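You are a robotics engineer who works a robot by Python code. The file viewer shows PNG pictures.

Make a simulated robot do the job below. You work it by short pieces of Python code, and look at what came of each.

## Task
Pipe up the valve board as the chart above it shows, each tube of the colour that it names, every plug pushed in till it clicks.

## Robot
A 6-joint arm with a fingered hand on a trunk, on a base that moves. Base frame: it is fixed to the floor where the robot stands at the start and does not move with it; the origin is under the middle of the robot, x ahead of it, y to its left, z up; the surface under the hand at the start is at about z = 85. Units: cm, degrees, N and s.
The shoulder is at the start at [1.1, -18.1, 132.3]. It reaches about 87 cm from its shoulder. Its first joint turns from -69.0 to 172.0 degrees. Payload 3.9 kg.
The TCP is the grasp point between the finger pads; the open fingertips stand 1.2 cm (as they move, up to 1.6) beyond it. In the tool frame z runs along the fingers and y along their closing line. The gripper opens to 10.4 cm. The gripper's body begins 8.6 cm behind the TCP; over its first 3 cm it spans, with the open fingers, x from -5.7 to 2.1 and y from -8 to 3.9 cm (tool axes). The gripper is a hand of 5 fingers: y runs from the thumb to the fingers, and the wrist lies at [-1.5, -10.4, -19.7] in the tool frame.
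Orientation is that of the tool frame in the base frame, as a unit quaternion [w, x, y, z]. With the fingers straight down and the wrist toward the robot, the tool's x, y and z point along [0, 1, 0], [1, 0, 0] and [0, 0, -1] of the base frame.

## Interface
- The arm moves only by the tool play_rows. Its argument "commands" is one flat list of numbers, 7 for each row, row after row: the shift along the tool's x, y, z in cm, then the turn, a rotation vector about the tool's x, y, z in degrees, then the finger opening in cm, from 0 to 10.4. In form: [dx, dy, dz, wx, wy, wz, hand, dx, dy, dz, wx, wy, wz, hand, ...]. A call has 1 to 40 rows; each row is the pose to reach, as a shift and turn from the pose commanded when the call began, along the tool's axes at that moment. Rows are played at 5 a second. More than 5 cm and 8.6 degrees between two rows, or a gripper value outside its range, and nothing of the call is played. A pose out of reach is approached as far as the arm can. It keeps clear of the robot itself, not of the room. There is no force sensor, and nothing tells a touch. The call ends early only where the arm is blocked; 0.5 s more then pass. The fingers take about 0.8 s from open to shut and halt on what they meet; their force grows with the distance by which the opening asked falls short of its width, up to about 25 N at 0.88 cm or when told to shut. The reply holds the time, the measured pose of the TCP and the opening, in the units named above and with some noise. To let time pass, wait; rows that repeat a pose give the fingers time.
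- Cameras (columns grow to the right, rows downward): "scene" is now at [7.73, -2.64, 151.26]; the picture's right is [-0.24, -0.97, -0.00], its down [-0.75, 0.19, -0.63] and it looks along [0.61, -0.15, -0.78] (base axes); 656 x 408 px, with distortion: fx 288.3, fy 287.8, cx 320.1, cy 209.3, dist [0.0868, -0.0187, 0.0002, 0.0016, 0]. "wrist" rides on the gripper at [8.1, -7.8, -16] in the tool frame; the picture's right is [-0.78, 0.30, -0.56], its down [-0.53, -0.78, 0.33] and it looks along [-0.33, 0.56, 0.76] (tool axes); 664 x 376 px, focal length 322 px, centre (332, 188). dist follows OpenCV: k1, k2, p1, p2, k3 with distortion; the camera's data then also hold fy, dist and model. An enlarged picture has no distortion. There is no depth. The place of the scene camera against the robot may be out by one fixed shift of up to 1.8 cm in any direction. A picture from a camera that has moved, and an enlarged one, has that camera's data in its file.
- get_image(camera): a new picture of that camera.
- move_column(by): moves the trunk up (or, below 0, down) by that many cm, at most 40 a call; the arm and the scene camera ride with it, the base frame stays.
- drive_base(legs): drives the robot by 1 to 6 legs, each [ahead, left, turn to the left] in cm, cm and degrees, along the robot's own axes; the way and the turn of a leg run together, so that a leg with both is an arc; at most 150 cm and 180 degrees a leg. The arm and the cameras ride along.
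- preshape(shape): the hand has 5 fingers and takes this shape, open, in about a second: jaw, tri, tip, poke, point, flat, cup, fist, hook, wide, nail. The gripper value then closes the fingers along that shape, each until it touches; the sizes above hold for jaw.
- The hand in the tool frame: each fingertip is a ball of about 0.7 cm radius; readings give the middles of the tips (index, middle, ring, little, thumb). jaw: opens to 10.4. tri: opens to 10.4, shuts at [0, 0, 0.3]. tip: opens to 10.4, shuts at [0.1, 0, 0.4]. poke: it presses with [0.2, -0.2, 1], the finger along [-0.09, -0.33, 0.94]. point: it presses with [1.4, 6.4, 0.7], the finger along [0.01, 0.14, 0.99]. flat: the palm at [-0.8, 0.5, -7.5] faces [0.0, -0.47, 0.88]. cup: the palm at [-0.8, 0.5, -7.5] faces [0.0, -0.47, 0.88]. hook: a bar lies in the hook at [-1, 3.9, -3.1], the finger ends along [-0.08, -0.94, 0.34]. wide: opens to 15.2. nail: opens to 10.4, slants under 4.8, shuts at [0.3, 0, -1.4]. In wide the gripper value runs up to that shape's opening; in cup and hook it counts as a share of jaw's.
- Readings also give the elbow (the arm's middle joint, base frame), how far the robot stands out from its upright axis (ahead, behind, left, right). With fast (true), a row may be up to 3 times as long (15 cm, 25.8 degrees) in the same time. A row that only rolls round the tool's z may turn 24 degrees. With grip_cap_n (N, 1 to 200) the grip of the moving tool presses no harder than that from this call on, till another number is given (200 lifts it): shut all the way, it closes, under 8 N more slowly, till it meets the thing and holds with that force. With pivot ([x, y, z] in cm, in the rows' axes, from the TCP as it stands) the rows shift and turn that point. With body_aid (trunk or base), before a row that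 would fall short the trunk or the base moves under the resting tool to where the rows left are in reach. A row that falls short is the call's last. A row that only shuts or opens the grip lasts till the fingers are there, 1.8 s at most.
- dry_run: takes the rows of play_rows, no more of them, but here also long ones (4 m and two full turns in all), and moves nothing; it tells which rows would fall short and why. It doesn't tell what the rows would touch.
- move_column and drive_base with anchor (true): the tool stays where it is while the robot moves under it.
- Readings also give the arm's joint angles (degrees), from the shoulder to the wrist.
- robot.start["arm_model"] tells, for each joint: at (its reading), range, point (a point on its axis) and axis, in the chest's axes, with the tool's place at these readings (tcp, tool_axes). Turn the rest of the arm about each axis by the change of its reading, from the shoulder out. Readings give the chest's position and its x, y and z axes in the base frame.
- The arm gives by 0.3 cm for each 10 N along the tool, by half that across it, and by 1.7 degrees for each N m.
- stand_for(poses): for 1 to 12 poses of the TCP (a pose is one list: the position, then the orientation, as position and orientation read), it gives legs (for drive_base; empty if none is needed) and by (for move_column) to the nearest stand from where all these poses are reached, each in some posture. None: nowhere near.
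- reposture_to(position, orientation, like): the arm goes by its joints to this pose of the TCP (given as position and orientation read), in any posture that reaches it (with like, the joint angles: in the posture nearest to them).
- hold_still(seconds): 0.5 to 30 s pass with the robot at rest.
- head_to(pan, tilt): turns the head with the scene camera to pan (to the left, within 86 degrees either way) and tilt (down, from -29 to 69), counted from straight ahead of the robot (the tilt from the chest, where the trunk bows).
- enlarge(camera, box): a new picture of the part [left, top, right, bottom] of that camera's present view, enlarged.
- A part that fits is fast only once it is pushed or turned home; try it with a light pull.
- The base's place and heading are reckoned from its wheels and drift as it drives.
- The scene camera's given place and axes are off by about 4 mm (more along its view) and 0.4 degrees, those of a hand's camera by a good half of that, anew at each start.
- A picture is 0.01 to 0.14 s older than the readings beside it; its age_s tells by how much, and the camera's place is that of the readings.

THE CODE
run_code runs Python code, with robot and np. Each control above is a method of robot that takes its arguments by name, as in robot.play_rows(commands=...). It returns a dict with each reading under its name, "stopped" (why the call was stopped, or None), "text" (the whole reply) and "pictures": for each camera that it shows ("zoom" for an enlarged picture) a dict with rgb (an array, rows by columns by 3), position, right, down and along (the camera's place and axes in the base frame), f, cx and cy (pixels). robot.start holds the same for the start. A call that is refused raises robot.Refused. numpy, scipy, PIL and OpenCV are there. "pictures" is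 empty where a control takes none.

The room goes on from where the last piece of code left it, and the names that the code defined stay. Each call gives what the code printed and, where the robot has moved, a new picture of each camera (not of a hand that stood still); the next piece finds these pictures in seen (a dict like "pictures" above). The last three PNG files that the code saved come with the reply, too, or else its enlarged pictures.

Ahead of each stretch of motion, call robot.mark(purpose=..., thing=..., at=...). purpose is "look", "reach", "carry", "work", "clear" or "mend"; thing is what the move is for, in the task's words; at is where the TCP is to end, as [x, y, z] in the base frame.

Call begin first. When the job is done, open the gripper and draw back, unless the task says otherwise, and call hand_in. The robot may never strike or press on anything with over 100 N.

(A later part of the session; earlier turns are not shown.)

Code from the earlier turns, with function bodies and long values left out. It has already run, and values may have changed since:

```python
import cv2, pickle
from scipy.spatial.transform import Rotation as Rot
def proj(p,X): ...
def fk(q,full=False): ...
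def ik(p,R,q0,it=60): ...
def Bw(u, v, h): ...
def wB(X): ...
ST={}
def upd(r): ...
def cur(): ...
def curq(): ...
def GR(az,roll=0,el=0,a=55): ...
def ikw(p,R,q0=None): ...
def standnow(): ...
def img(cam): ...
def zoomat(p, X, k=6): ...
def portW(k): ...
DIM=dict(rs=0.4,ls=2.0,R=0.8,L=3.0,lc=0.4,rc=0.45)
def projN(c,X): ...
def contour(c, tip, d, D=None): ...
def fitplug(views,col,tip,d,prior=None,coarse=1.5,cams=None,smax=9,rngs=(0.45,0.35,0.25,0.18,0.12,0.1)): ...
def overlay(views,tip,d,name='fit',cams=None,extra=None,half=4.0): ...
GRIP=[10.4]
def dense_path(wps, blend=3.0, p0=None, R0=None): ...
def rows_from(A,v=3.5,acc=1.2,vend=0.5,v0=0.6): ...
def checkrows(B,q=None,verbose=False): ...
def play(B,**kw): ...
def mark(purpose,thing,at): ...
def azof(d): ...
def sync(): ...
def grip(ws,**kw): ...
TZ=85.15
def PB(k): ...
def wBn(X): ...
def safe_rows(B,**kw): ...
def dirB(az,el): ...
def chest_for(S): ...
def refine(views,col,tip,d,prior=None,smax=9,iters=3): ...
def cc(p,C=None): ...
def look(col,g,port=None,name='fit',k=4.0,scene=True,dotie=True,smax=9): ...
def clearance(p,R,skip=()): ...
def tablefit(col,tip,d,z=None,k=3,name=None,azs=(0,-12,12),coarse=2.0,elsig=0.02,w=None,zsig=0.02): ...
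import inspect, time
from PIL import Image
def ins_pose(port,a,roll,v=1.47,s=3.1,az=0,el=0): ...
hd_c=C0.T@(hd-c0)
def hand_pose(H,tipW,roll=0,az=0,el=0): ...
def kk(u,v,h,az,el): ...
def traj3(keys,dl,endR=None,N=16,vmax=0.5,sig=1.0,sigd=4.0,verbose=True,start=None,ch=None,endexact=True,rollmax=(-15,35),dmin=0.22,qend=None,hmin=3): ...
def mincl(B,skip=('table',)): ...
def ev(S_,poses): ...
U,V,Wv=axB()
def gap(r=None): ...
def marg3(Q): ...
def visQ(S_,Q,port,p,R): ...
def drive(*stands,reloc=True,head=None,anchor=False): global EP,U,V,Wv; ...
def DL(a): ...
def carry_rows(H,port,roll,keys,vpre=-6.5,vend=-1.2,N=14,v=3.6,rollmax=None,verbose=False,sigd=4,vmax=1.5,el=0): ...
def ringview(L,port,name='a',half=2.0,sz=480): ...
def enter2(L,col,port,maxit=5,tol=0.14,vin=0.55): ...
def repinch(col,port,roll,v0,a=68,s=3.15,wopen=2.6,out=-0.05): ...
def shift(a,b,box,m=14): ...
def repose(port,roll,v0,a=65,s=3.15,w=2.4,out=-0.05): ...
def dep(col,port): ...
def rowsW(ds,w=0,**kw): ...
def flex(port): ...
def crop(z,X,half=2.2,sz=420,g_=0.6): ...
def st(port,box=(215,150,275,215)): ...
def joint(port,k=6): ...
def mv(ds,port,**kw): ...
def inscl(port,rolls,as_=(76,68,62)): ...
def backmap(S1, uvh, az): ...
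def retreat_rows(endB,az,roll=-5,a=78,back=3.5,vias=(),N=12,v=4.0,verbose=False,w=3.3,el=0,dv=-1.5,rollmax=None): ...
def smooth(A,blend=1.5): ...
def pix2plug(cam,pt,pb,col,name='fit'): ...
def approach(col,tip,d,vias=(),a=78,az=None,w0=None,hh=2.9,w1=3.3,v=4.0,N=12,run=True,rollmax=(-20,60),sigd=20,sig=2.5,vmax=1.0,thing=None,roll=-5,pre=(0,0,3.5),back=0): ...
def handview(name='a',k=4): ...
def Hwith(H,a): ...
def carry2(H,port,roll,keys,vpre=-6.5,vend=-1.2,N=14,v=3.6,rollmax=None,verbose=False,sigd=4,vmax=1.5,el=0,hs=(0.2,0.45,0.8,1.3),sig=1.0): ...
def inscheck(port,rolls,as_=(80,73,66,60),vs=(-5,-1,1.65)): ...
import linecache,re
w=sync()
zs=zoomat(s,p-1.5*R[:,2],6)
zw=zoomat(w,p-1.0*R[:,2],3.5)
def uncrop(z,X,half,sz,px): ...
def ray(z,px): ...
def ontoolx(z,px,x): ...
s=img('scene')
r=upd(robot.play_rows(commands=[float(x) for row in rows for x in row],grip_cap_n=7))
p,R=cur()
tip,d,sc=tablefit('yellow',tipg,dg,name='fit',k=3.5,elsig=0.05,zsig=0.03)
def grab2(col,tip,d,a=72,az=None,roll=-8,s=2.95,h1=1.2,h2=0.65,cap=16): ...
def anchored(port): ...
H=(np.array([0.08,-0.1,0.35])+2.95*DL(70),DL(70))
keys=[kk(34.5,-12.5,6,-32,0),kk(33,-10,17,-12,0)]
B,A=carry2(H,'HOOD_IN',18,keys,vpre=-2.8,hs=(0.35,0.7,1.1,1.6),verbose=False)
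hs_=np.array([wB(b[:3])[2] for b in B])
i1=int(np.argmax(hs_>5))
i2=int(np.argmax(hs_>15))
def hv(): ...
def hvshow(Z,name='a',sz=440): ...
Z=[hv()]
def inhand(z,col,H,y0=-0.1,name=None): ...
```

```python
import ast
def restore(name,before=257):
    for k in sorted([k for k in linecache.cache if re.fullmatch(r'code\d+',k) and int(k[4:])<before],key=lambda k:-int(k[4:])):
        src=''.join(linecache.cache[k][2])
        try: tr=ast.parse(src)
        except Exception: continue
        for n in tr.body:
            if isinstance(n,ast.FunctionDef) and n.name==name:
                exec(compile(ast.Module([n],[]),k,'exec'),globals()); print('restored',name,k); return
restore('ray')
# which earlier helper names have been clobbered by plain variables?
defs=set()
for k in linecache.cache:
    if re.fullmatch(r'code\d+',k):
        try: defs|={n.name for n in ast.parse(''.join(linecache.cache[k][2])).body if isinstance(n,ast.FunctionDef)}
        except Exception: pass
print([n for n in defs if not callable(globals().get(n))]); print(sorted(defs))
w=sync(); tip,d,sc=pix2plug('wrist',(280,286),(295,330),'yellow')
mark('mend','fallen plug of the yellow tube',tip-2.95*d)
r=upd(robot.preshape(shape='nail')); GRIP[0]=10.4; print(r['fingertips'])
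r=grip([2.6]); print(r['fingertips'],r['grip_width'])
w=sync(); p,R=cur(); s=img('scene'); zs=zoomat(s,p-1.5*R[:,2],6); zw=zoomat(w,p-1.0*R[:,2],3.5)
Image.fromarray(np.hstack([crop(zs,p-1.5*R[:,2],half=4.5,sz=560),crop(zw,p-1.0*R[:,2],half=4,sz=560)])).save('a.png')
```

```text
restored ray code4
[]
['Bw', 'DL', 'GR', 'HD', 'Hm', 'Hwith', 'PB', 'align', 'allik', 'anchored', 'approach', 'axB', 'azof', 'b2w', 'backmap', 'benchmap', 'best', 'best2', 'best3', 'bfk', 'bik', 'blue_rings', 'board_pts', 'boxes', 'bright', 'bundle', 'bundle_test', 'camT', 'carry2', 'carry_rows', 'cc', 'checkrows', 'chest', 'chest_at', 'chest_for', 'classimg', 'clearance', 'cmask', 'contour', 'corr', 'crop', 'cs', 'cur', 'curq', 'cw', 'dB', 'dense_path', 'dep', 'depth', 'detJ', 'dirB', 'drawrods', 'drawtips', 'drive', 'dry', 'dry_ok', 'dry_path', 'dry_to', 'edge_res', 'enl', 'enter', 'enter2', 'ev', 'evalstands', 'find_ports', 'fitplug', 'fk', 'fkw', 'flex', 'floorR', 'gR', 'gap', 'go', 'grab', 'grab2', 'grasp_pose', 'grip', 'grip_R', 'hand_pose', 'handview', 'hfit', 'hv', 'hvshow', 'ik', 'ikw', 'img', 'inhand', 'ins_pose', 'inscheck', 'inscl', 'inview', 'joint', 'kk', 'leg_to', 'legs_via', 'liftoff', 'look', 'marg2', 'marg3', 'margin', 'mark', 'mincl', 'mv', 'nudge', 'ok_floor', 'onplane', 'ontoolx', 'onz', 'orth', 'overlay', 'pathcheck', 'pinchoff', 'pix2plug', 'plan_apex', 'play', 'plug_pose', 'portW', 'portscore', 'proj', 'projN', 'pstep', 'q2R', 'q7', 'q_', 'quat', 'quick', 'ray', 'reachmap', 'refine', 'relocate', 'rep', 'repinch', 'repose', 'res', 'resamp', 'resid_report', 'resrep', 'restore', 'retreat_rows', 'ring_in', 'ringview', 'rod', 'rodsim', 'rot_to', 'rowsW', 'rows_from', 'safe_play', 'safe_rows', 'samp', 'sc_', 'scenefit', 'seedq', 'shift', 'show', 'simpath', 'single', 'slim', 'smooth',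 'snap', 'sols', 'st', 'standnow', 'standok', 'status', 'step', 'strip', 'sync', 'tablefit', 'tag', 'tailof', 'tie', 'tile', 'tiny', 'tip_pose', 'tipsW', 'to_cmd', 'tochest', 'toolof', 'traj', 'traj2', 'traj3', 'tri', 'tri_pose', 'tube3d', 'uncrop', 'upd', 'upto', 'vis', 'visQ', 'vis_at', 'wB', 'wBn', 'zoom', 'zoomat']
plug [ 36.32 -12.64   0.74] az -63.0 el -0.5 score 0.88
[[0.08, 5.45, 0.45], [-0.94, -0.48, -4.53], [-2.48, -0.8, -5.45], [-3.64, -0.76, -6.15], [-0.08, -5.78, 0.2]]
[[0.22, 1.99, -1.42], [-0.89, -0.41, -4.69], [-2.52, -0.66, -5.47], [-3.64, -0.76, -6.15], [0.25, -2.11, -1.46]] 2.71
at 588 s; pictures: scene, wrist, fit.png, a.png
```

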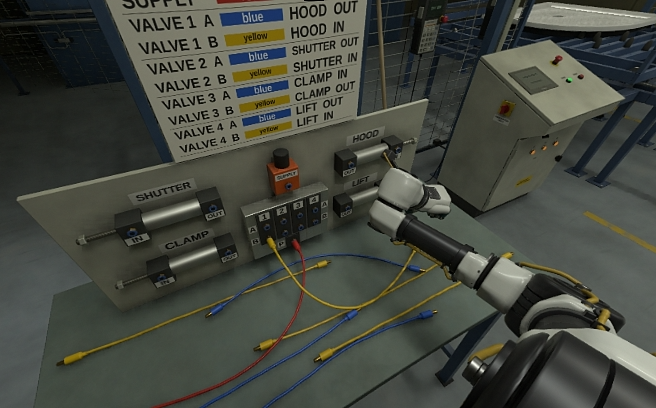

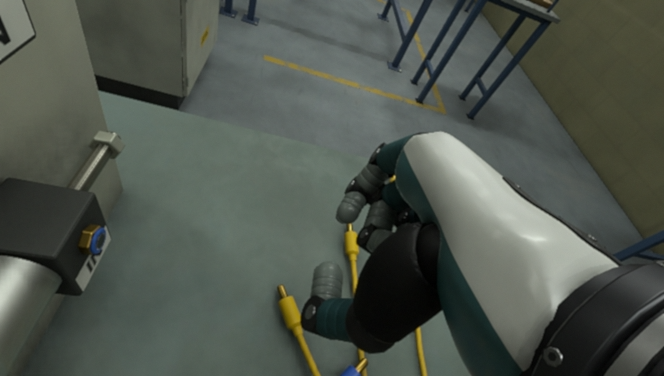

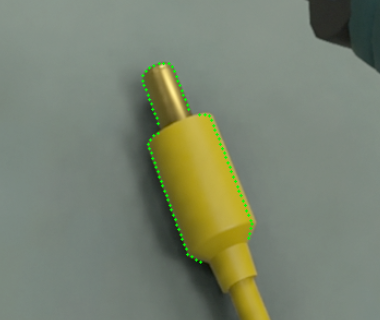

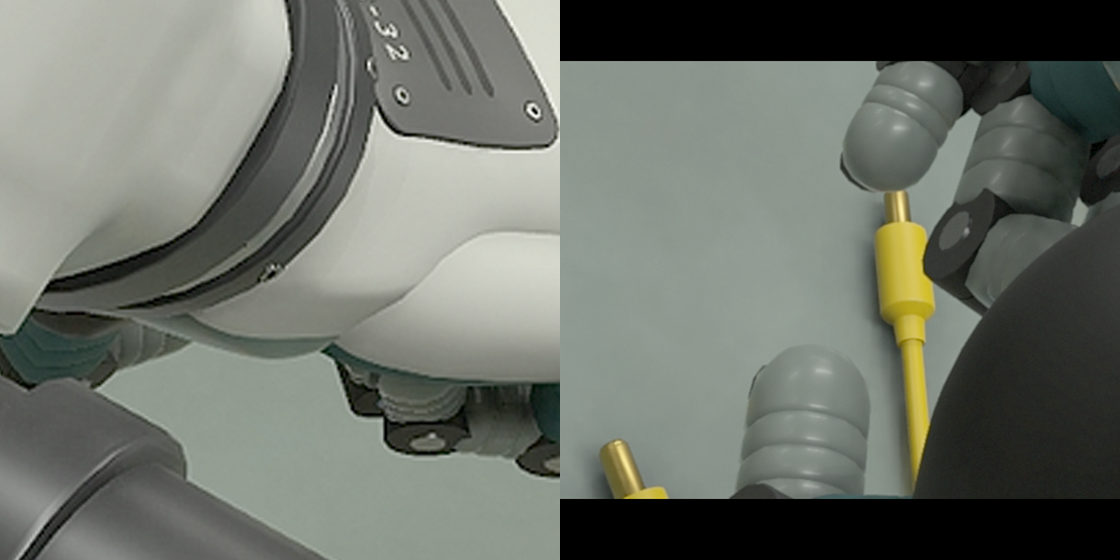

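```python
NC=np.array([0.24,-0.06,-1.44])
def nail_pose(tip,d,a=84,s=3.0,az=None,hc=0.75,roll=0):
    Rg=GR(azof(d) if az is None else az,roll,0,a); G=tip-s*d; G=np.r_[G[:2],TZ+hc]; return G-Rg@NC,Rg
def nail_ins(port,a,roll,v,s=3.0):
    R=GR(0,roll,0,a); return portW(port)+(v-s)*V-R@NC,R
S_=np.vstack([standnow(),[[u,v,h,z] for u in (-24,-20,-16,-12,-8) for v in (-60.5,) for h in (-12,-6,0,6,12,18) for z in (127,131,135)]])
for azp in (-45,-55):
  for roll in (10,25):
    ps=[(wB(nail_pose(tip,d,az=azp)[0]),azp,0,0,84)]+[(wB(nail_ins('HOOD_IN',a,roll,v)[0]),0,roll,0,a) for a,v in ((88,0.9),(78,-2.5))]+[(wB(ins_pose('HOOD_IN',70,roll,1.65)[0]),0,roll,0,70)]
    M,QQ=ev(S_,ps); vs=visQ(S_,QQ[1],'HOOD_IN',*nail_ins('HOOD_IN',88,roll,0)); sc=np.minimum(M.min(0),vs*4)
    print(azp,roll,'here',M[:,0].round(0),vs[0].round(1),clearance(*nail_pose(tip,d,az=azp),skip=('table',))[0])
    for i in np.argsort(-sc)[:3]: print('    ',S_[i],M[:,i].round(0),vs[i].round(1))
```

```text
-45 10 here [ 5. 17. 16. 22.] -7.8 (2.2, 'LIFT', 'cam')
     [ -8.  -60.5  -6.  135. ] [17. 12.  8. 15.] -5.4
     [ -8.  -60.5   0.  135. ] [18.  7.  4. 11.] -5.8
     [ -8.  -60.5   6.  135. ] [13.  2.  0.  7.] -6.1
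-45 25 here [ 5. 14. 15. 21.] -4.5 (2.2, 'LIFT', 'cam')
     [-24.  -60.5  12.  131. ] [23.  9. 10. 16.] -3.6
     [-24.  -60.5  12.  127. ] [ 15. -15.   5.  12.] -2.3
     [-20.  -60.5  12.  127. ] [8. 5. 1. 7.] -4.3
-55 10 here [-52.  17.  16.  22.] -7.8 (2.1, 'LIFT', 'cam')
     [ -8.  -60.5   0.  135. ] [17.  7.  4. 11.] -5.8
     [ -8.  -60.5   6.  135. ] [12.  2.  0.  7.] -6.1
     [ -8.  -60.5 -12.  131. ] [-14.  13.   9.  16.] -7.2
-55 25 here [-52.  14.  15.  21.] -4.5 (2.1, 'LIFT', 'cam')
     [-24.  -60.5  12.  131. ] [ 1.  9. 10. 16.] -3.6
     [-24.  -60.5  12.  127. ] [ 15. -15.   5.  12.] -2.3
     [-20.  -60.5  12.  127. ] [7. 5. 1. 7.] -4.3
at 588 s; pictures: none, as the robot has not moved
```

```python
pg,Rg=nail_pose(tip,d,a=84,az=-42,hc=2.6)
A=traj3([(pg+[0,0,3],Rg@DL(84))],DL(84),endR=Rg,N=10,sigd=20,sig=2.5,verbose=False,hmin=0)
A2=dense_path([(pg,Rg,0)],blend=0,p0=A[-1,:3],R0=Rg)[1:]
if A2[0,3:7]@A[-1,3:7]<0: A2[:,3:7]*=-1
A=smooth(np.vstack([A,A2])); B=rows_from(A,v=4,vend=0.4); B[:,7]=2.6; print(len(B),checkrows(B),mincl(B))
assert mincl(B)[0]>0.8
mark('reach','free plug of the yellow tube from valve 1 B',pg-[0,0,1.85]); safe_rows(B)
tip,d,sc=tablefit('yellow',tip,d,name='fit',k=3.5,elsig=0.05,zsig=0.03)
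```

```text
8 {'margin': 16.0, 'maxstep': 11.2, 'arm_clear': 20.6, 'q': array([ 29.,  35.,  38.,  -4., -89., 124.])} (2.3, 'HOOD', 'cam')
8 rows; err uvh [ 0.16 -0.18  0.04] ang 0.12 w 2.71 tcp [ 33.79 -14.28   1.18]
plug [ 36.28 -12.65   0.77] az -60.7 el 0.4 score 0.83
at 591 s; pictures: scene, wrist, fit.png
```

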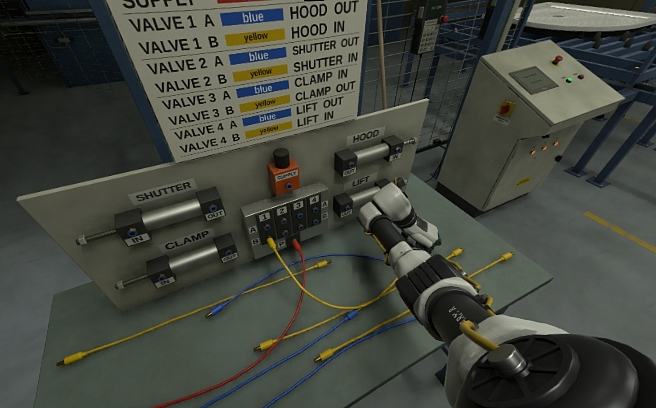

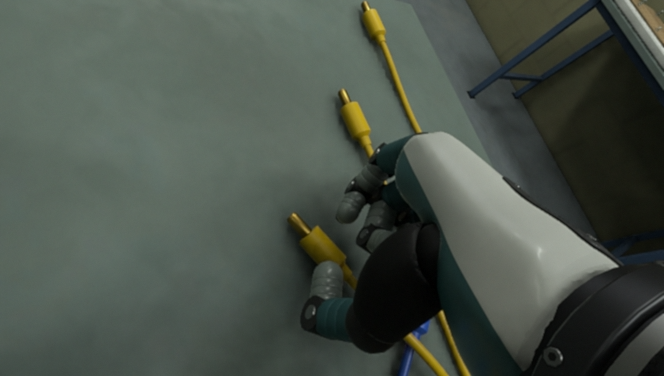

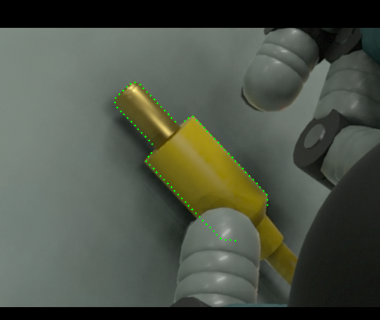

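```python
def ngap():
    f=np.array(ST['fingertips']); return np.round([f[0,1]-f[4,1],(f[0,1]+f[4,1])/2,f[0,2],f[4,2],f[0,0],f[4,0]],2)
def hv(c=None):
    w=sync(); p,R=cur(); c=NC if c is None else c; X=p+R@(c+[0.5,0,0]); z=zoomat(w,X,4); z['tool']=(p,R); z['X']=X; z['gap']=ngap(); z['t']=ST['clock']; z['w']=ST['grip_width']; return z
def hvshow(Z,name='a',sz=400):
    Image.fromarray(np.hstack([crop(z,z['X'],half=3.2,sz=sz) for z in Z])).save(name+'.png')
    for z in Z: print(z['t'],z['gap'],z['w'],'hc',wB(z['tool'][0]+z['tool'][1]@NC)[2].round(2))
p,R=cur(); pg,Rg=nail_pose(tip,d,a=84,az=-42,hc=0.55); dl_=R.T@(pg-p); lat=pg-p; lat[2]=0; lat=R.T@lat
rows=[[*(lat+f_*(dl_-lat)),0,0,0,2.6] for f_ in (0.4,0.75,0.92,1)]
upd(robot.play_rows(commands=[float(x) for row in rows for x in row],grip_cap_n=5)); Z=[hv()]
grip([0],grip_cap_n=5); Z.append(hv()); grip([0],grip_cap_n=10); Z.append(hv()); hvshow(Z)
```

```text
592.1 [ 4.1  -0.06 -1.42 -1.46  0.22  0.25] 2.71 hc 0.61
593.5 [ 2.88 -0.11 -1.41 -1.65  0.25  0.22] 1.34 hc 0.57
594.3 [ 2.69 -0.12 -1.37 -1.52  0.32  0.28] 1.14 hc 0.57
at 594 s; pictures: scene, wrist, a.png
```

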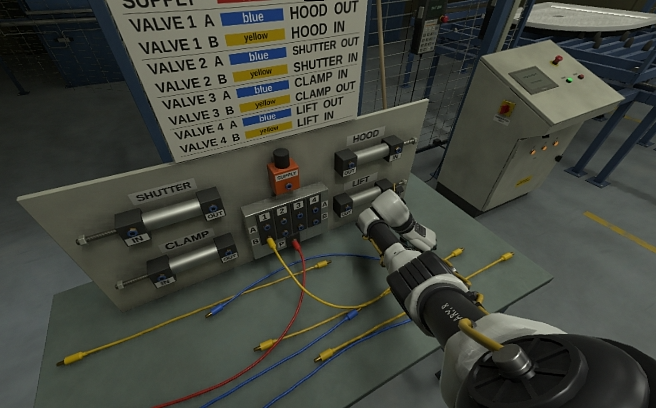

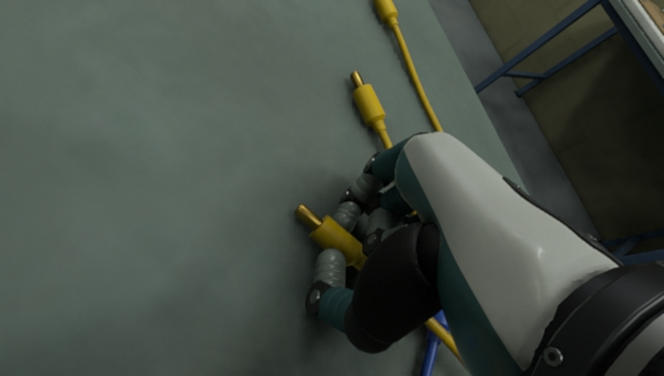

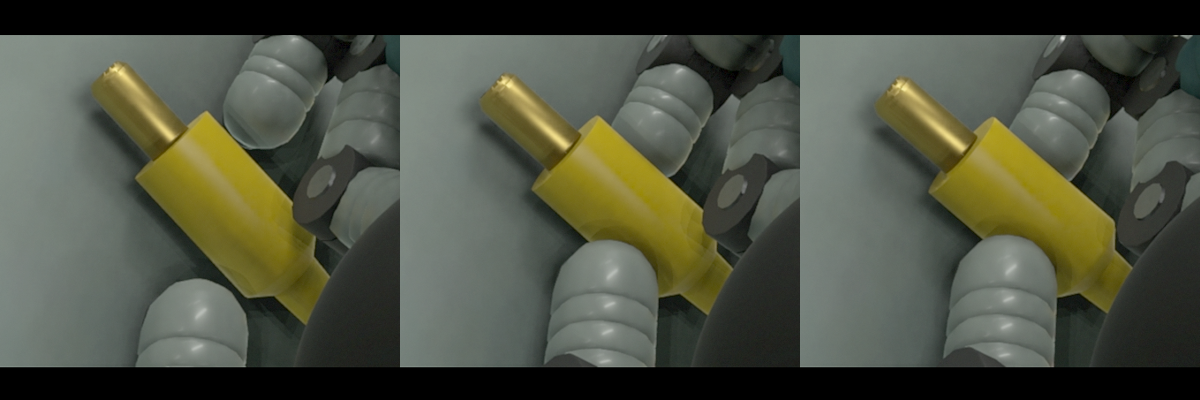

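```python
Z=[Z[-1]]
mark('carry','yellow tube from valve 1 B to HOOD IN',cur()[0]+[0,0,2.2])
rowsW([(0,0,h) for h in (0.4,0.9,1.5,2.2)],grip_cap_n=8); Z.append(hv())
for i in range(2): upd(robot.hold_still(seconds=1.0)); Z.append(hv())
hvshow(Z,sz=360)
```

```text
594.3 [ 2.69 -0.12 -1.37 -1.52  0.32  0.28] 1.14 hc 0.57
595.6 [ 2.6  -0.08 -1.37 -1.47  0.32  0.24] 1.04 hc 2.88
596.8 [ 2.6  -0.08 -1.37 -1.47  0.32  0.24] 1.04 hc 2.88
597.8 [ 2.65 -0.1  -1.37 -1.48  0.32  0.25] 1.03 hc 2.87
at 598 s; pictures: scene, wrist, a.png
```

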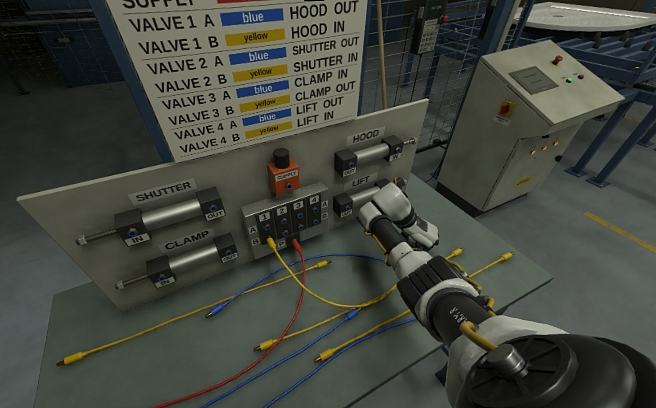

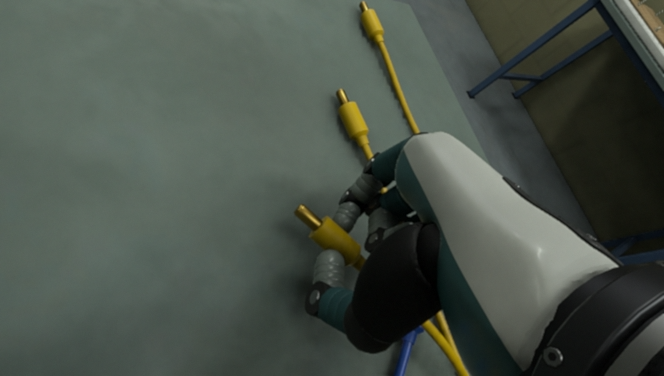

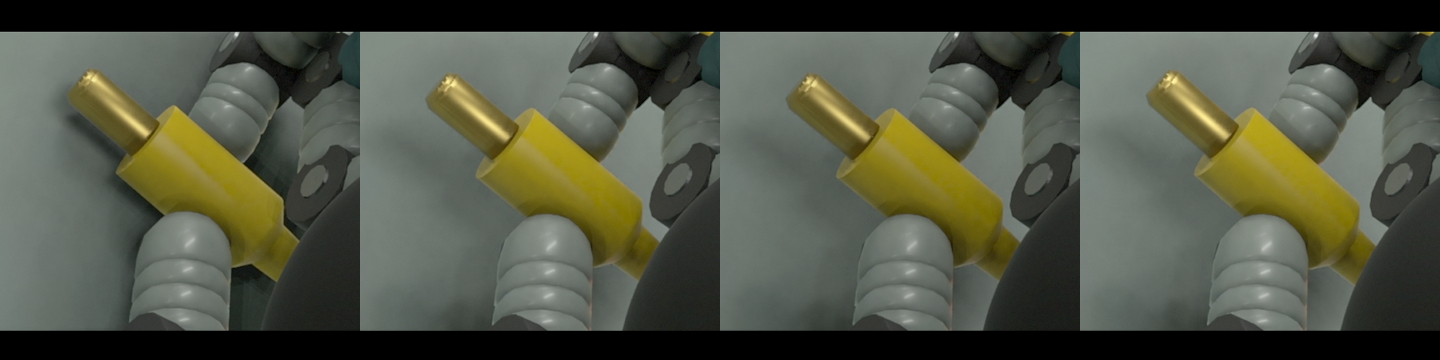

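```python
H=(NC+3.0*DL(86),DL(86))
def kn(u,v,h,az,el,a=86,roll=0):
    R=GR(az,roll,el,a); d=R@DL(a); return (Bw(u,v,h)-3.0*d-R@NC,d)
pe,Re=nail_ins('HOOD_IN',86,20,-2.8)
A=traj3([kn(35,-12.5,7,-32,0),kn(33,-11,17,-12,0),(pe,V)],H[1],endR=Re,N=14,sigd=4,rollmax=(-10,23),vmax=1.5,verbose=True,hmin=0)
A=smooth(A); B=rows_from(A,v=2.2,v0=0.6,acc=0.6,vend=0.4); B[:,7]=0; hs_=np.array([wB(b[:3])[2] for b in B]); print(hs_.round(1),checkrows(B),mincl(B,skip=('table','portHOOD_IN')))
def seg(A,h0,h1,v=2.2):
    h=wBn(A[:,:3])[:,2]; i0=int(np.argmax(h>=h0)); i1=int(np.argmax(h>=h1)) if h1<h.max() else len(A)-1; B=rows_from(A[i0:i1+1],v=v,v0=0.6,acc=0.7,vend=0.7); B[:,7]=0; return B
Z=[hv()]; mark('carry','yellow tube from valve 1 B to HOOD IN',pe)
play(seg(A,-5,7),grip_cap_n=10); Z.append(hv())
if ngap()[0]>2.2: play(seg(A,7,14)); Z.append(hv())
hvshow(Z)
```

```text
[ 34. -14.   1.] az -42 el 2 roll 0 [ 29.  35.  40.  -4. -90. 123.] det -0.79
[ 34. -15.   5.] az -34 el 0 roll 0 [ 20.  40.  57.   2. -97. 117.] det -0.94
[ 33. -15.   9.] az -25 el 0 roll 0 [  13.   45.   72.    8. -101.  112.] det -0.85
[ 33. -14.  13.] az -17 el -1 roll 1 [   9.   51.   81.   15. -103.  108.] det -0.68
[ 32. -13.  17.] az -11 el -1 roll 3 [   9.   56.   85.   21. -103.  104.] det -0.55
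[ 32. -11.  20.] az -6 el 0 roll 7 [  14.   58.   84.   27. -103.   99.] det -0.51
[33. -9. 23.] az -3 el 1 roll 12 [  24.   58.   77.   28. -103.   89.] det -0.54
[32. -6. 26.] az 0 el 0 roll 20 [  42.   52.   64.   23. -106.   76.] det -0.65
[ 2.2  3.4  5.2  7.2  9.3 11.4 13.5 15.6 17.5 19.3 21.1 22.8 24.3 25.3 25.8 26.1] {'margin': 8.9, 'maxstep': 8.0, 'arm_clear': 21.6, 'q': array([  42.,   52.,   64.,   23., -106.,   76.])} (2.7, 'HOOD', 'cam')
5 rows; err uvh [ 0.02 -0.13 -0.05] ang 0.16 w 1.05 tcp [ 33.38 -14.98   6.97]
6 rows; err uvh [ 0.18 -0.06  0.06] ang 0.21 w 1.04 tcp [ 32.83 -14.05  14.1 ]
597.8 [ 2.65 -0.1  -1.37 -1.48  0.32  0.25] 1.03 hc 2.87
599.9 [ 2.57 -0.07 -1.37 -1.49  0.32  0.28] 1.05 hc 8.41
601.9 [ 2.57 -0.07 -1.37 -1.49  0.32  0.28] 1.04 hc 15.57
at 602 s; pictures: scene, wrist, a.png
```

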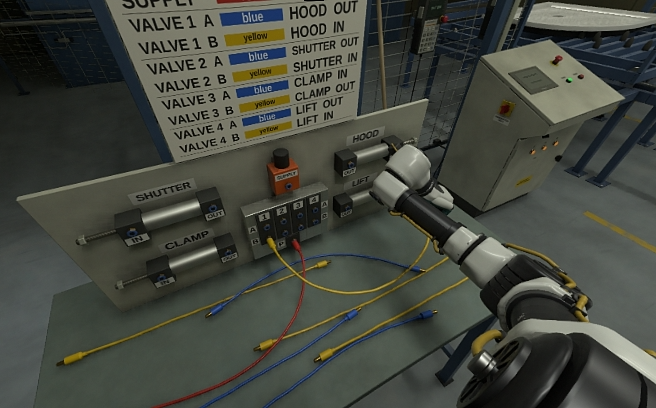

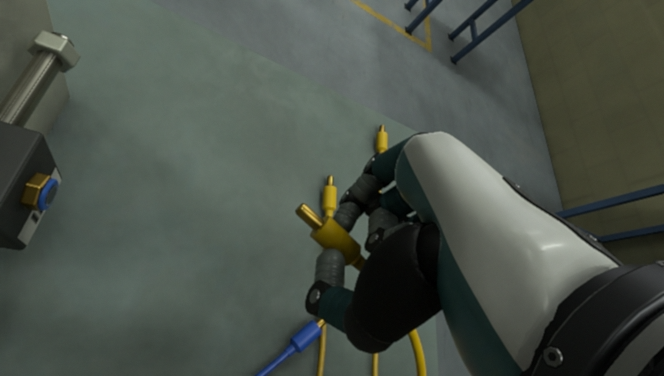

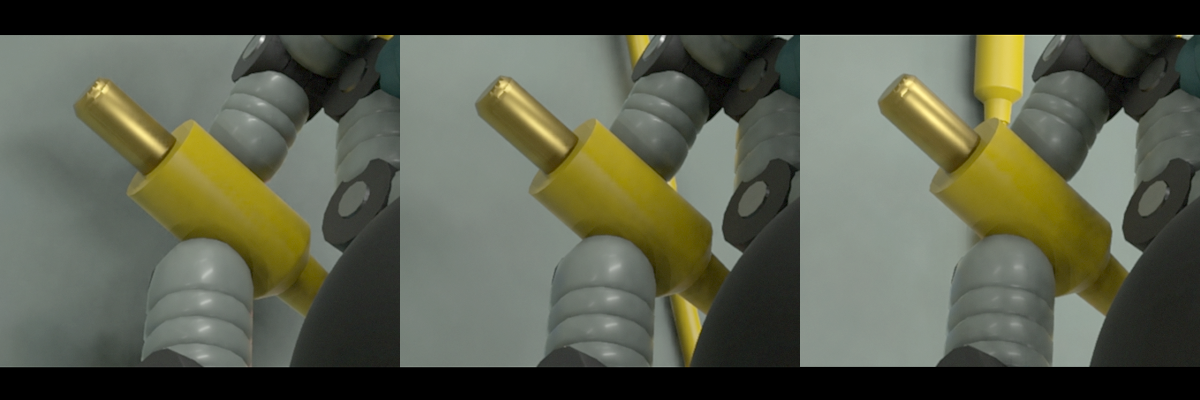

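```python
def inhandN(z,col,H,name=None,ysig=0.12):
    p,R=z['tool']; pr=lambda t,dd:[((R.T@(t-3.0*dd-p))[1]+0.07)/0.04,((R.T@dd)[1])/ysig]
    t_,d_,_=fitplug([z],col,p+R@H[0],R@H[1],prior=pr,coarse=0.6,smax=4.6); t_,d_,info=refine([z],col,t_,d_,pr,smax=4.6,iters=2)
    tl,dl=R.T@(t_-p),R.T@d_; e=tl-NC; s_=e@dl
    if name: overlay([z],t_,d_,name,half=3.6)
    print('tip',tl.round(2),'s',round(s_,2),'out',round((e-s_*dl)@np.cross(dl,[0,1,0])*-1,2),'a',round(np.degrees(np.arctan2(dl[0],dl[2])),1),'yaw',round(np.degrees(np.arcsin(dl[1])),1),'pts',int((np.abs(info['rr'])<0.04).sum()))
    return tl,dl
H0=(NC+3.0*DL(100),DL(100)); t0=time.time()
H1=inhandN(Z[0],'yellow',H0,'b'); H1=inhandN(Z[-1],'yellow',H0,'a'); print(time.time()-t0)
S=np.array([standnow()])
for roll in (0,10,20,35):
    for a in (90,97,104):
        M,QQ=ev(S,[(wB(nail_ins('HOOD_IN',a,roll,v)[0]),0,roll,0,a) for v in (-1.5,0.9)]); print(roll,a,M[:,0].round(0),QQ[1,0].round(0),clearance(*nail_ins('HOOD_IN',a,roll,0.9),skip=('portHOOD_IN',))[0])
print(ST['trunk travel left (down, up)'])
```

```text
tip [ 3.29  0.29 -1.76] s 3.08 out 0.2 a 92.3 yaw 8.0 pts 64
tip [ 3.3   0.4  -1.73] s 3.1 out 0.25 a 90.7 yaw 9.8 pts 55
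0.492656946182251
0 90 [13. 19.] [ 50.  40.  52. -10. -96.  70.] (0.0, 'chart', 'cam')
0 97 [14. 20.] [ 58.  37.  39. -18. -95.  65.] (0.0, 'chart', 'cam')
0 104 [15.  5.] [ 71.  35.  17. -28. -89.  64.] (-2.0, 'chart', 11)
10 90 [12. 18.] [ 56.  42.  45.  -3. -97.  67.] (1.7, 'HOOD', 5)
10 97 [13. 15.] [ 68.  39.  27. -13. -93.  62.] (1.0, 'chart', 11)
10 104 [ 16. -51.] [ 86.  36.   2. -27. -81.  62.] (-1.0, 'chart', 11)
20 90 [11. 19.] [ 66.  43.  31.   1. -95.  63.] (1.6, 'HOOD', 5)
20 97 [ 15. -51.] [ 85.  40.   2. -15. -84.  59.] (1.6, 'HOOD', 7)
20 104 [-51. -53.] [  69.   39.   27.   -8. -100.   52.] (1.0, 'HOOD', 7)
35 90 [-50. -53.] [ 83.  44.   8.   3. -91.  54.] (1.6, 'HOOD', 5)
35 97 [-53. -55.] [ 86.  42.   2.  -4. -92.  48.] (1.5, 'HOOD', 7)
35 104 [-55. -57.] [ 85.  40.   4.  -6. -96.  43.] (0.9, 'HOOD', 7)
[-45.2, 0.5]
at 602 s; pictures: b.png, a.png
```

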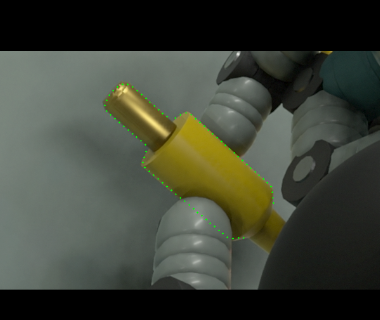

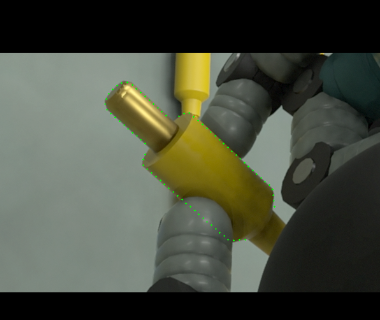

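```python
def Hn(a,yaw,s=3.08,c=None):
    a,y=np.radians([a,yaw]); dl=np.array([np.sin(a)*np.cos(y),np.sin(y),np.cos(a)*np.cos(y)]); return ((NC+[0,0,-0.1] if c is None else c)+s*dl,dl)
H=Hn(94,7.5); pe,Re=hand_pose(H,portW('HOOD_IN')-2.3*V,roll=18)
A=traj3([(pe,V)],H[1],endR=Re,N=10,sigd=4,rollmax=(-10,25),vmax=3.0,verbose=True,hmin=0); B=rows_from(smooth(A),v=2.4,v0=0.6,acc=0.7,vend=0.4); B[:,7]=0
ck=checkrows(B); cl=mincl(B,skip=('table','portHOOD_IN')); print(ck,cl); assert ck['margin']>4 and cl[0]>0.8
mark('carry','yellow tube from valve 1 B to HOOD IN',pe); safe_rows(B); print(ngap())
L=look('yellow',H,'HOOD_IN',smax=4.6)
```

```text
[ 33. -14.  14.] az -23 el 7 roll 1 [   8.   53.   83.   17. -103.  107.] det -0.63
[ 33. -12.  16.] az -18 el 5 roll 5 [  12.   55.   81.   22. -103.  100.] det -0.59
[ 32. -11.  19.] az -14 el 4 roll 10 [  18.   56.   79.   26. -103.   93.] det -0.58
[32. -9. 21.] az -8 el 3 roll 14 [  24.   56.   75.   28. -103.   84.] det -0.58
[33. -8. 24.] az -3 el 3 roll 16 [  33.   55.   68.   26. -103.   73.] det -0.62
[32. -6. 26.] az 0 el 0 roll 18 [  48.   48.   57.   14. -105.   61.] det -0.71
{'margin': 10.0, 'maxstep': 7.7, 'arm_clear': 31.1, 'q': array([  48.,   48.,   57.,   14., -105.,   61.])} (3.5, 'HOOD', 'cam')
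10 rows; err uvh [ 0.11 -0.16 -0.05] ang 0.21 w 1.03 tcp [32.15 -5.87 25.95]
[ 2.57 -0.07 -1.37 -1.49  0.32  0.28]
t 605.4 tool tip [ 3.31  0.23 -2.33] s 3.67 out -2.0 a 100.9 yaw 7.8 pts [55, 2] | rel port [-0.01 -2.41  0.59] az -2.2 el 6.4 ties [None, ([0.02, -0.02], 1)]
at 606 s; pictures: scene, wrist, fit.png
```

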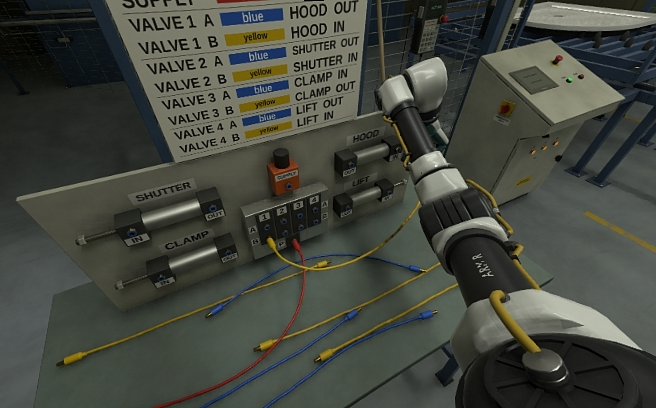

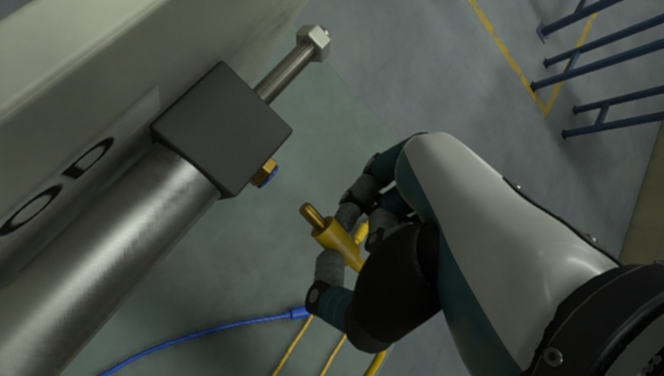

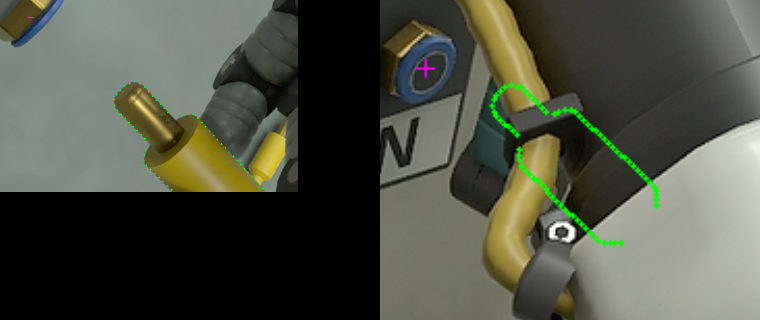

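```python
print(DIM)
def aim(L,port,v,el=0,az=0,du=0,dh=0):
    p,R=cur(); d=L['d']; t=dirB(az,el); ax=np.cross(d,t); s=np.linalg.norm(ax); Rn=(Rot.from_rotvec(ax/s*np.arcsin(s)).as_matrix() if s>1e-6 else np.eye(3))@R
    return portW(port)+v*V+du*U+dh*Wv-Rn@L['H'][0],Rn
for v,el in ((-0.7,5),(0.4,5),(0.9,3),(0.9,0)):
    pn,Rn=aim(L,'HOOD_IN',v,el); q,e=ikw(pn,Rn,curq()); print(v,el,q.round(0),round(e,2),clearance(pn,Rn,skip=('portHOOD_IN',)))
```

```text
{'rs': 0.376, 'ls': 1.585, 'R': 0.758, 'L': 2.55, 'lc': 0.4, 'rc': 0.45}
-0.7 5 [  55.   45.   47.    7. -101.   55.] 0.02 [(2.4, 'HOOD', 7), (2.8, 'chart', 'cam')]
0.4 5 [ 60.  43.  40.   3. -97.  54.] 0.0 [(1.5, 'HOOD', 7), (2.8, 'chart', 'cam')]
0.9 3 [ 67.  41.  29.  -3. -94.  52.] 0.0 [(1.1, 'HOOD', 7), (2.8, 'chart', 'cam')]
0.9 0 [ 80.  40.   9. -13. -86.  51.] 0.08 [(1.0, 'HOOD', 7), (2.8, 'chart', 'cam')]
at 606 s; pictures: none, as the robot has not moved
```

```python
def standQ(S,p,R,seed):
    c,C=chest_for(S); q,e=ik(C.T@(p-c),C.T@R,np.array(seed,float)); return q,e
def armvis(S,q,X):
    c,C=chest_for(S); cam=c+C@hd_c; _,_,jp,ax=fk(q,True); jp=c+jp@C.T; ax=ax@C.T; w0=jp[3]+ax[3]*((jp[4]-jp[3])@ax[3]); d=cam-X; d/=np.linalg.norm(d)
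    Sp=np.array([w0-s*ax[3] for s in (0,4,8,12,16,20,24)]+[jp[2]]); r=np.array([5.5,4.5,4.5,4.8,5.2,5.5,6,6.5]); t=(Sp-X)@d
    return (np.linalg.norm(Sp-X-t[:,None]*d,axis=1)-r).min()
X=portW('HOOD_IN')-1.5*V; print('now',armvis(standnow(),curq(),X).round(1),armvis(standnow(),curq(),portW('HOOD_IN')).round(1))
pn,Rn=aim(L,'HOOD_IN',0.9,0); p1,R1=aim(L,'HOOD_IN',-0.5,5); p2,R2=ins_pose('HOOD_IN',72,25,1.65); res_=[]
for u in (-24,-20,-16,-12,-8,-4,0):
    for h in (18,12,6,0,-6,-12):
        S=np.array([u,-60.3,h,134.85]); qa,ea=standQ(S,pn,Rn,curq()); qb,eb=standQ(S,p1,R1,curq()); qc,ec=standQ(S,p2,R2,curq())
        if max(ea,eb,ec)<0.1: res_.append((round(float(marg3(np.array([qa,qb,qc])).min())),round(float(armvis(S,qb,X)),1),u,h,qb.round(0).tolist()))
for r_ in sorted(res_,key=lambda r:-min(r[0],10)-r[1]*3)[:10]: print(r_)
```

```text
now -0.6 -0.4
(13, -0.8, -24, 18, [42.0, 57.0, 54.0, 22.0, -102.0, 61.0])
(4, 0.0, -20, 18, [35.0, 57.0, 66.0, 27.0, -107.0, 69.0])
(9, -2.1, -20, 12, [49.0, 44.0, 57.0, 10.0, -106.0, 60.0])
(-1, 0.1, -16, 18, [32.0, 55.0, 75.0, 28.0, -112.0, 75.0])
(7, -2.6, 0, -12, [61.0, -8.0, 51.0, -24.0, -108.0, 65.0])
(9, -3.4, -4, -12, [63.0, -3.0, 48.0, -21.0, -106.0, 63.0])
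(8, -3.5, -20, 6, [59.0, 34.0, 47.0, -1.0, -102.0, 56.0])
(3, -1.9, -16, 12, [45.0, 41.0, 66.0, 11.0, -112.0, 65.0])
(7, -3.3, -16, 6, [54.0, 31.0, 57.0, -0.0, -108.0, 60.0])
(11, -4.4, -16, 0, [61.0, 22.0, 47.0, -7.0, -103.0, 57.0])
at 606 s; pictures: none, as the robot has not moved
```

```python
def aim(L,port,v,el=0,az=0,du=0,dh=0,droll=0):
    p,R=cur(); d=L['d']; t=dirB(az,el); ax=np.cross(d,t); s=np.linalg.norm(ax); Rn=(Rot.from_rotvec(ax/s*np.arcsin(s)).as_matrix() if s>1e-6 else np.eye(3))@R
    Rn=Rot.from_rotvec(t*np.radians(droll)).as_matrix()@Rn
    return portW(port)+v*V+du*U+dh*Wv-Rn@L['H'][0],Rn
print(np.degrees(np.arcsin(-cur()[1][2,1])),np.degrees(np.arcsin(-aim(L,'HOOD_IN',0,5,droll=10)[1][2,1])))
for S in ([-24,-60.27,11.92],[-20,-60.3,18],[-16,-60.3,18],[-16,-60.3,12],[-12,-60.3,18],[-8,-60.3,18],[-8,-60.3,12],[-4,-60.3,12]):
    S=np.array(S+[134.85]); o=[]
    for dr in (0,8,16,24,32):
        qb,eb=standQ(S,*aim(L,'HOOD_IN',-0.5,5,droll=dr),curq()); qa,ea=standQ(S,*aim(L,'HOOD_IN',0.9,0,droll=dr),curq())
        o.append((dr,round(float(armvis(S,qb,X)),1),int(marg3(qb[None])[0]) if eb<0.1 else None,int(marg3(qa[None])[0]) if ea<0.1 else None))
    print(S[:3],o)
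```

```text
17.83661831724764 27.656142755566453
[-24.   -60.27  11.92] [(0, -2.6, 16, None), (8, -1.4, 17, None), (16, -0.7, None, None), (24, -0.0, None, None), (32, 0.7, None, None)]
[-20.  -60.3  18. ] [(0, 0.0, 7, 8), (8, 1.7, 7, 9), (16, 2.6, 7, None), (24, 2.6, 8, None), (32, 2.2, None, None)]
[-16.  -60.3  18. ] [(0, 0.1, 2, 1), (8, 2.3, 3, 1), (16, 4.2, 4, 2), (24, 5.2, 4, 5), (32, 5.6, 3, None)]
[-16.  -60.3  12. ] [(0, -1.9, 3, 5), (8, -0.1, 2, 5), (16, 1.5, 3, 7), (24, 2.9, 3, None), (32, 3.1, 6, None)]
[-12.  -60.3  18. ] [(0, -0.1, None, None), (8, 2.5, 0, None), (16, 4.7, 2, None), (24, 6.6, 3, None), (32, 7.9, 3, None)]
[ -8.  -60.3  18. ] [(0, -0.8, None, None), (8, 2.2, None, None), (16, 4.9, None, None), (24, 7.1, 2, None), (32, 8.9, 4, None)]
[ -8.  -60.3  12. ] [(0, -3.1, None, None), (8, -0.4, None, None), (16, 2.1, None, None), (24, 4.4, None, None), (32, 6.2, None, None)]
[ -4.  -60.3  12. ] [(0, -3.7, None, None), (8, -1.0, None, None), (16, 1.7, None, None), (24, 4.3, None, None), (32, 6.6, None, None)]
at 606 s; pictures: none, as the robot has not moved
```

```python
mark('carry','yellow tube from valve 1 B to HOOD IN',aim(L,'HOOD_IN',-0.7,4,droll=10)[0])
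drive((-20,-60.3,18),anchor=True); print(ngap(),curq())
L=look('yellow',L['H'],'HOOD_IN',smax=4.6,name=None)
pn,Rn=aim(L,'HOOD_IN',-0.7,4,droll=10); B=rows_from(dense_path([(pn,Rn,0)],blend=0),v=1.5,vend=0.3); print(checkrows(B)); safe_rows(B)
L=look('yellow',L['H'],'HOOD_IN',smax=4.6); print(ngap())
```

```text
shift [0.03 0.02] -0.0 n 16 res 0.03
stand [-20.16 -60.35  18.02 134.79]
[ 2.65 -0.19 -1.42 -1.38  0.28  0.32] [  22.    66.2   79.6   42.4 -107.5   82.9]
t 608.1 tool tip [ 3.06  0.32 -2.37] s 3.69 out -1.63 a 108.2 yaw 8.5 pts [39, 25] | rel port [ 0.06 -2.64  0.54] az -5.1 el 13.1 ties [None, ([0.01, -0.02], 1)]
{'margin': 3.3, 'maxstep': 7.3, 'arm_clear': 37.4, 'q': array([  54.,   52.,   46.,   17., -110.,   52.])}
6 rows; err uvh [0.11 0.17 0.02] ang 0.23 w 1.0 tcp [32.07 -4.09 26.01]
t 613.2 tool tip [ 3.13 -0.01 -3.35] s 4.38 out -1.89 a 117.2 yaw 5.8 pts [53, 0] | rel port [ 0.12 -0.44  0.91] az -2.3 el 12.9 ties [None, None]
[ 2.62 -0.17 -1.42 -1.48  0.28  0.34]
at 614 s; pictures: scene, wrist, fit.png
```

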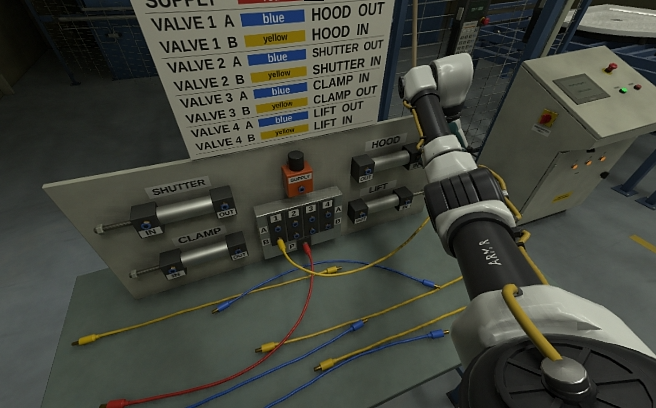

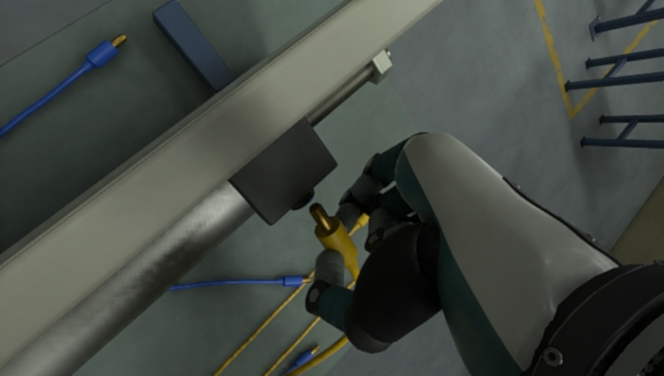

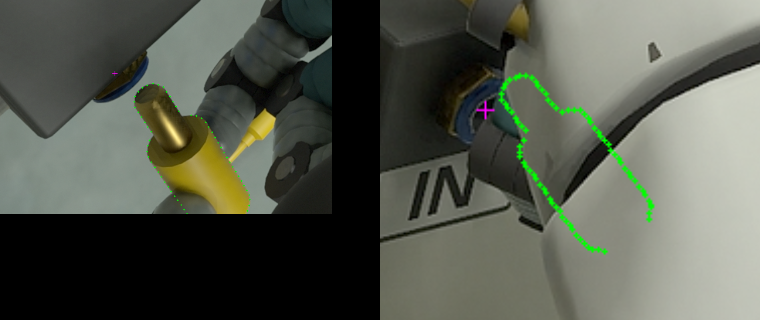

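```python
WBEHIND=sync()
def lookN(col,H,port=None,name=None,k=4.5,C=None,sig=0.05):
    w=sync(); p,R=cur(); f=np.array(ST['fingertips']); C=(f[0]+f[4])/2 if C is None else C; tipw=p+R@H[0]; dw=R@H[1]; z=zoomat(w,tipw-0.9*dw,k); z['tool']=(p,R); Cw=p+R@C
    def pr(t,dd):
        e=(t-Cw)-((t-Cw)@dd)*dd; return [*(e/sig),((t-Cw)@dd-2.97)/0.2]
    t_,d_,_=fitplug([z],col,tipw,dw,prior=pr,coarse=0.6,smax=4.6); t_,d_,info=refine([z],col,t_,d_,pr,smax=4.6,iters=2)
    tl,dl=R.T@(t_-p),R.T@d_; rel=(wB(t_)-PB(port)) if port else None; good=int((np.abs(info['rr'])<0.04).sum())
    print('t',ST['clock'],'s',round((tl-C)@dl,2),'a',round(np.degrees(np.arctan2(dl[0],dl[2])),1),'yaw',round(np.degrees(np.arcsin(dl[1])),1),'pts',good,'rel',rel,'az',round(azof(d_),1),'el',round(np.degrees(np.arcsin(d_[2])),1),'gap',ngap()[0])
    if name: overlay([z],t_,d_,name,extra=[portW(port)] if port else None,half=3.2)
    return dict(H=(tl,dl),tip=t_,d=d_,good=[good],views=[z],rel=rel)
def ringsN(Ls,port,name='a',half=2.2,sz=400):
    ims=[]
    for L in Ls:
        z=L['views'][0]; c=cc(z); X=portW(port); X0=X-0.6*V; im=crop(z,X0,half=half,sz=sz,g_=0.5).copy(); px=proj(c,X0); f=c['f']/((X0-c['position'])@c['along']); k=sz/(2*half*f); T=lambda P:(projN(c,P)-px)*k+sz/2
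        th=np.linspace(0,2*np.pi,30,endpoint=False)
        for r_,col_ in ((0.77,(0,255,0)),(0.42,(255,0,255))):
            for q in T(X+r_*(np.cos(th)[:,None]*U+np.sin(th)[:,None]*Wv)): cv2.circle(im,(int(round(q[0])),int(round(q[1]))),1,col_,-1)
        for q in T(contour(c,L['tip'],L['d'])[:,:3]): cv2.circle(im,(int(round(q[0])),int(round(q[1]))),1,(0,255,255),-1)
        ims.append(im)
    Image.fromarray(np.hstack(ims)).save(name+'.png')
port='HOOD_IN'; L=lookN('yellow',L['H'],port); Ls=[L]; assert L['good'][0]>25
mark('work','yellow tube plug into HOOD IN',cur()[0]+1.4*V)
r_=L['rel']; rowsW([(-r_[0],-0.35-r_[1],-r_[2]-0.08)],grip_cap_n=18); L=lookN('yellow',L['H'],port); Ls.append(L)
r_=L['rel']
if np.hypot(r_[0],r_[2])<0.45 and L['good'][0]>25:
    rowsW([(-r_[0],-0.2-r_[1],-r_[2]-0.06),(-r_[0],0.15-r_[1],-r_[2]-0.03),(-r_[0],0.4-r_[1],-r_[2]+0.03)]); L=lookN('yellow',L['H'],port); Ls.append(L)
ringsN(Ls,port)
```

```text
t 613.2 s 3.04 a 115.4 yaw 7.2 pts 54 rel [ 0.21 -0.66  0.42] az -2.6 el 10.7 gap 2.62
t 614.3 s 3.01 a 113.3 yaw 8.6 pts 43 rel [ 0.05 -0.2  -0.08] az -2.7 el 8.1 gap 2.42
t 615.3 s 2.98 a 114.0 yaw 8.6 pts 39 rel [0.04 0.22 0.  ] az -3.3 el 8.8 gap 2.42
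at 615 s; pictures: scene, wrist, a.png
```

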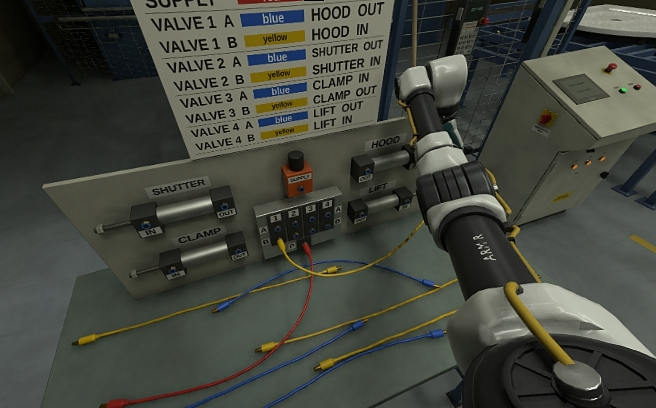

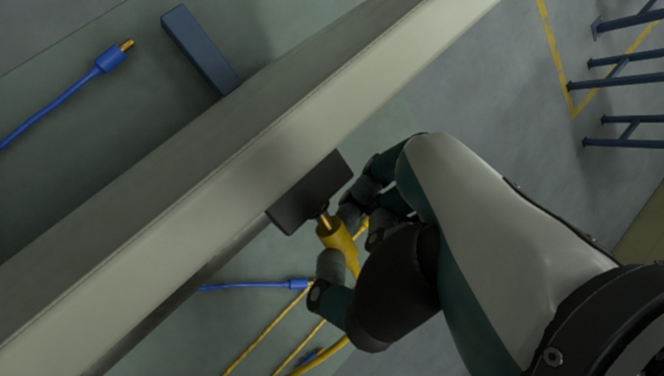

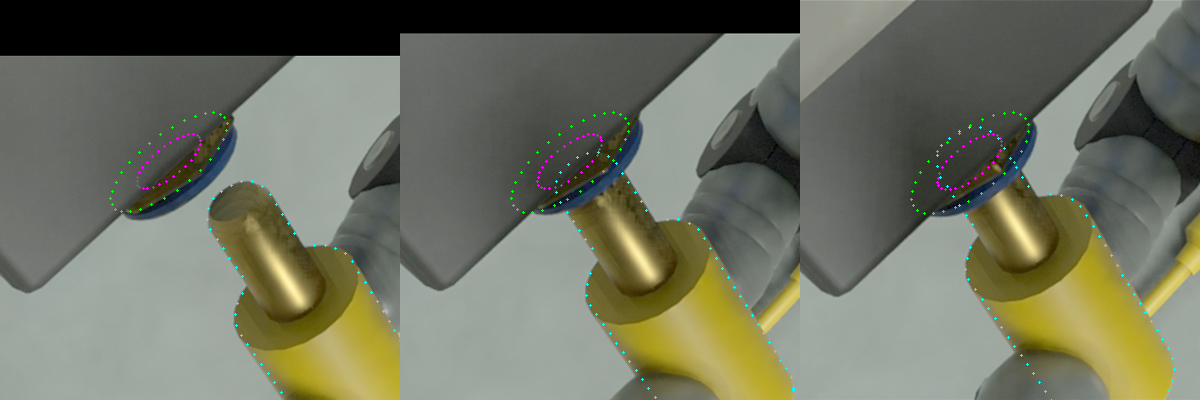

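```python
rowsW([(0.08,0.12,0.25),(0.15,0.3,0.45),(0.17,0.55,0.5)]); L=lookN('yellow',L['H'],port); Ls=[Ls[-1],L]; print(curq())
ringsN(Ls,port,sz=480)
```

```text
t 616.5 s 2.9 a 101.7 yaw 11.5 pts 20 rel [ 0.01  0.43 -0.23] az 0.2 el -3.3 gap 2.46
[  61.6   48.7   36.5   10.1 -106.9   49.4]
at 617 s; pictures: scene, wrist, a.png
```

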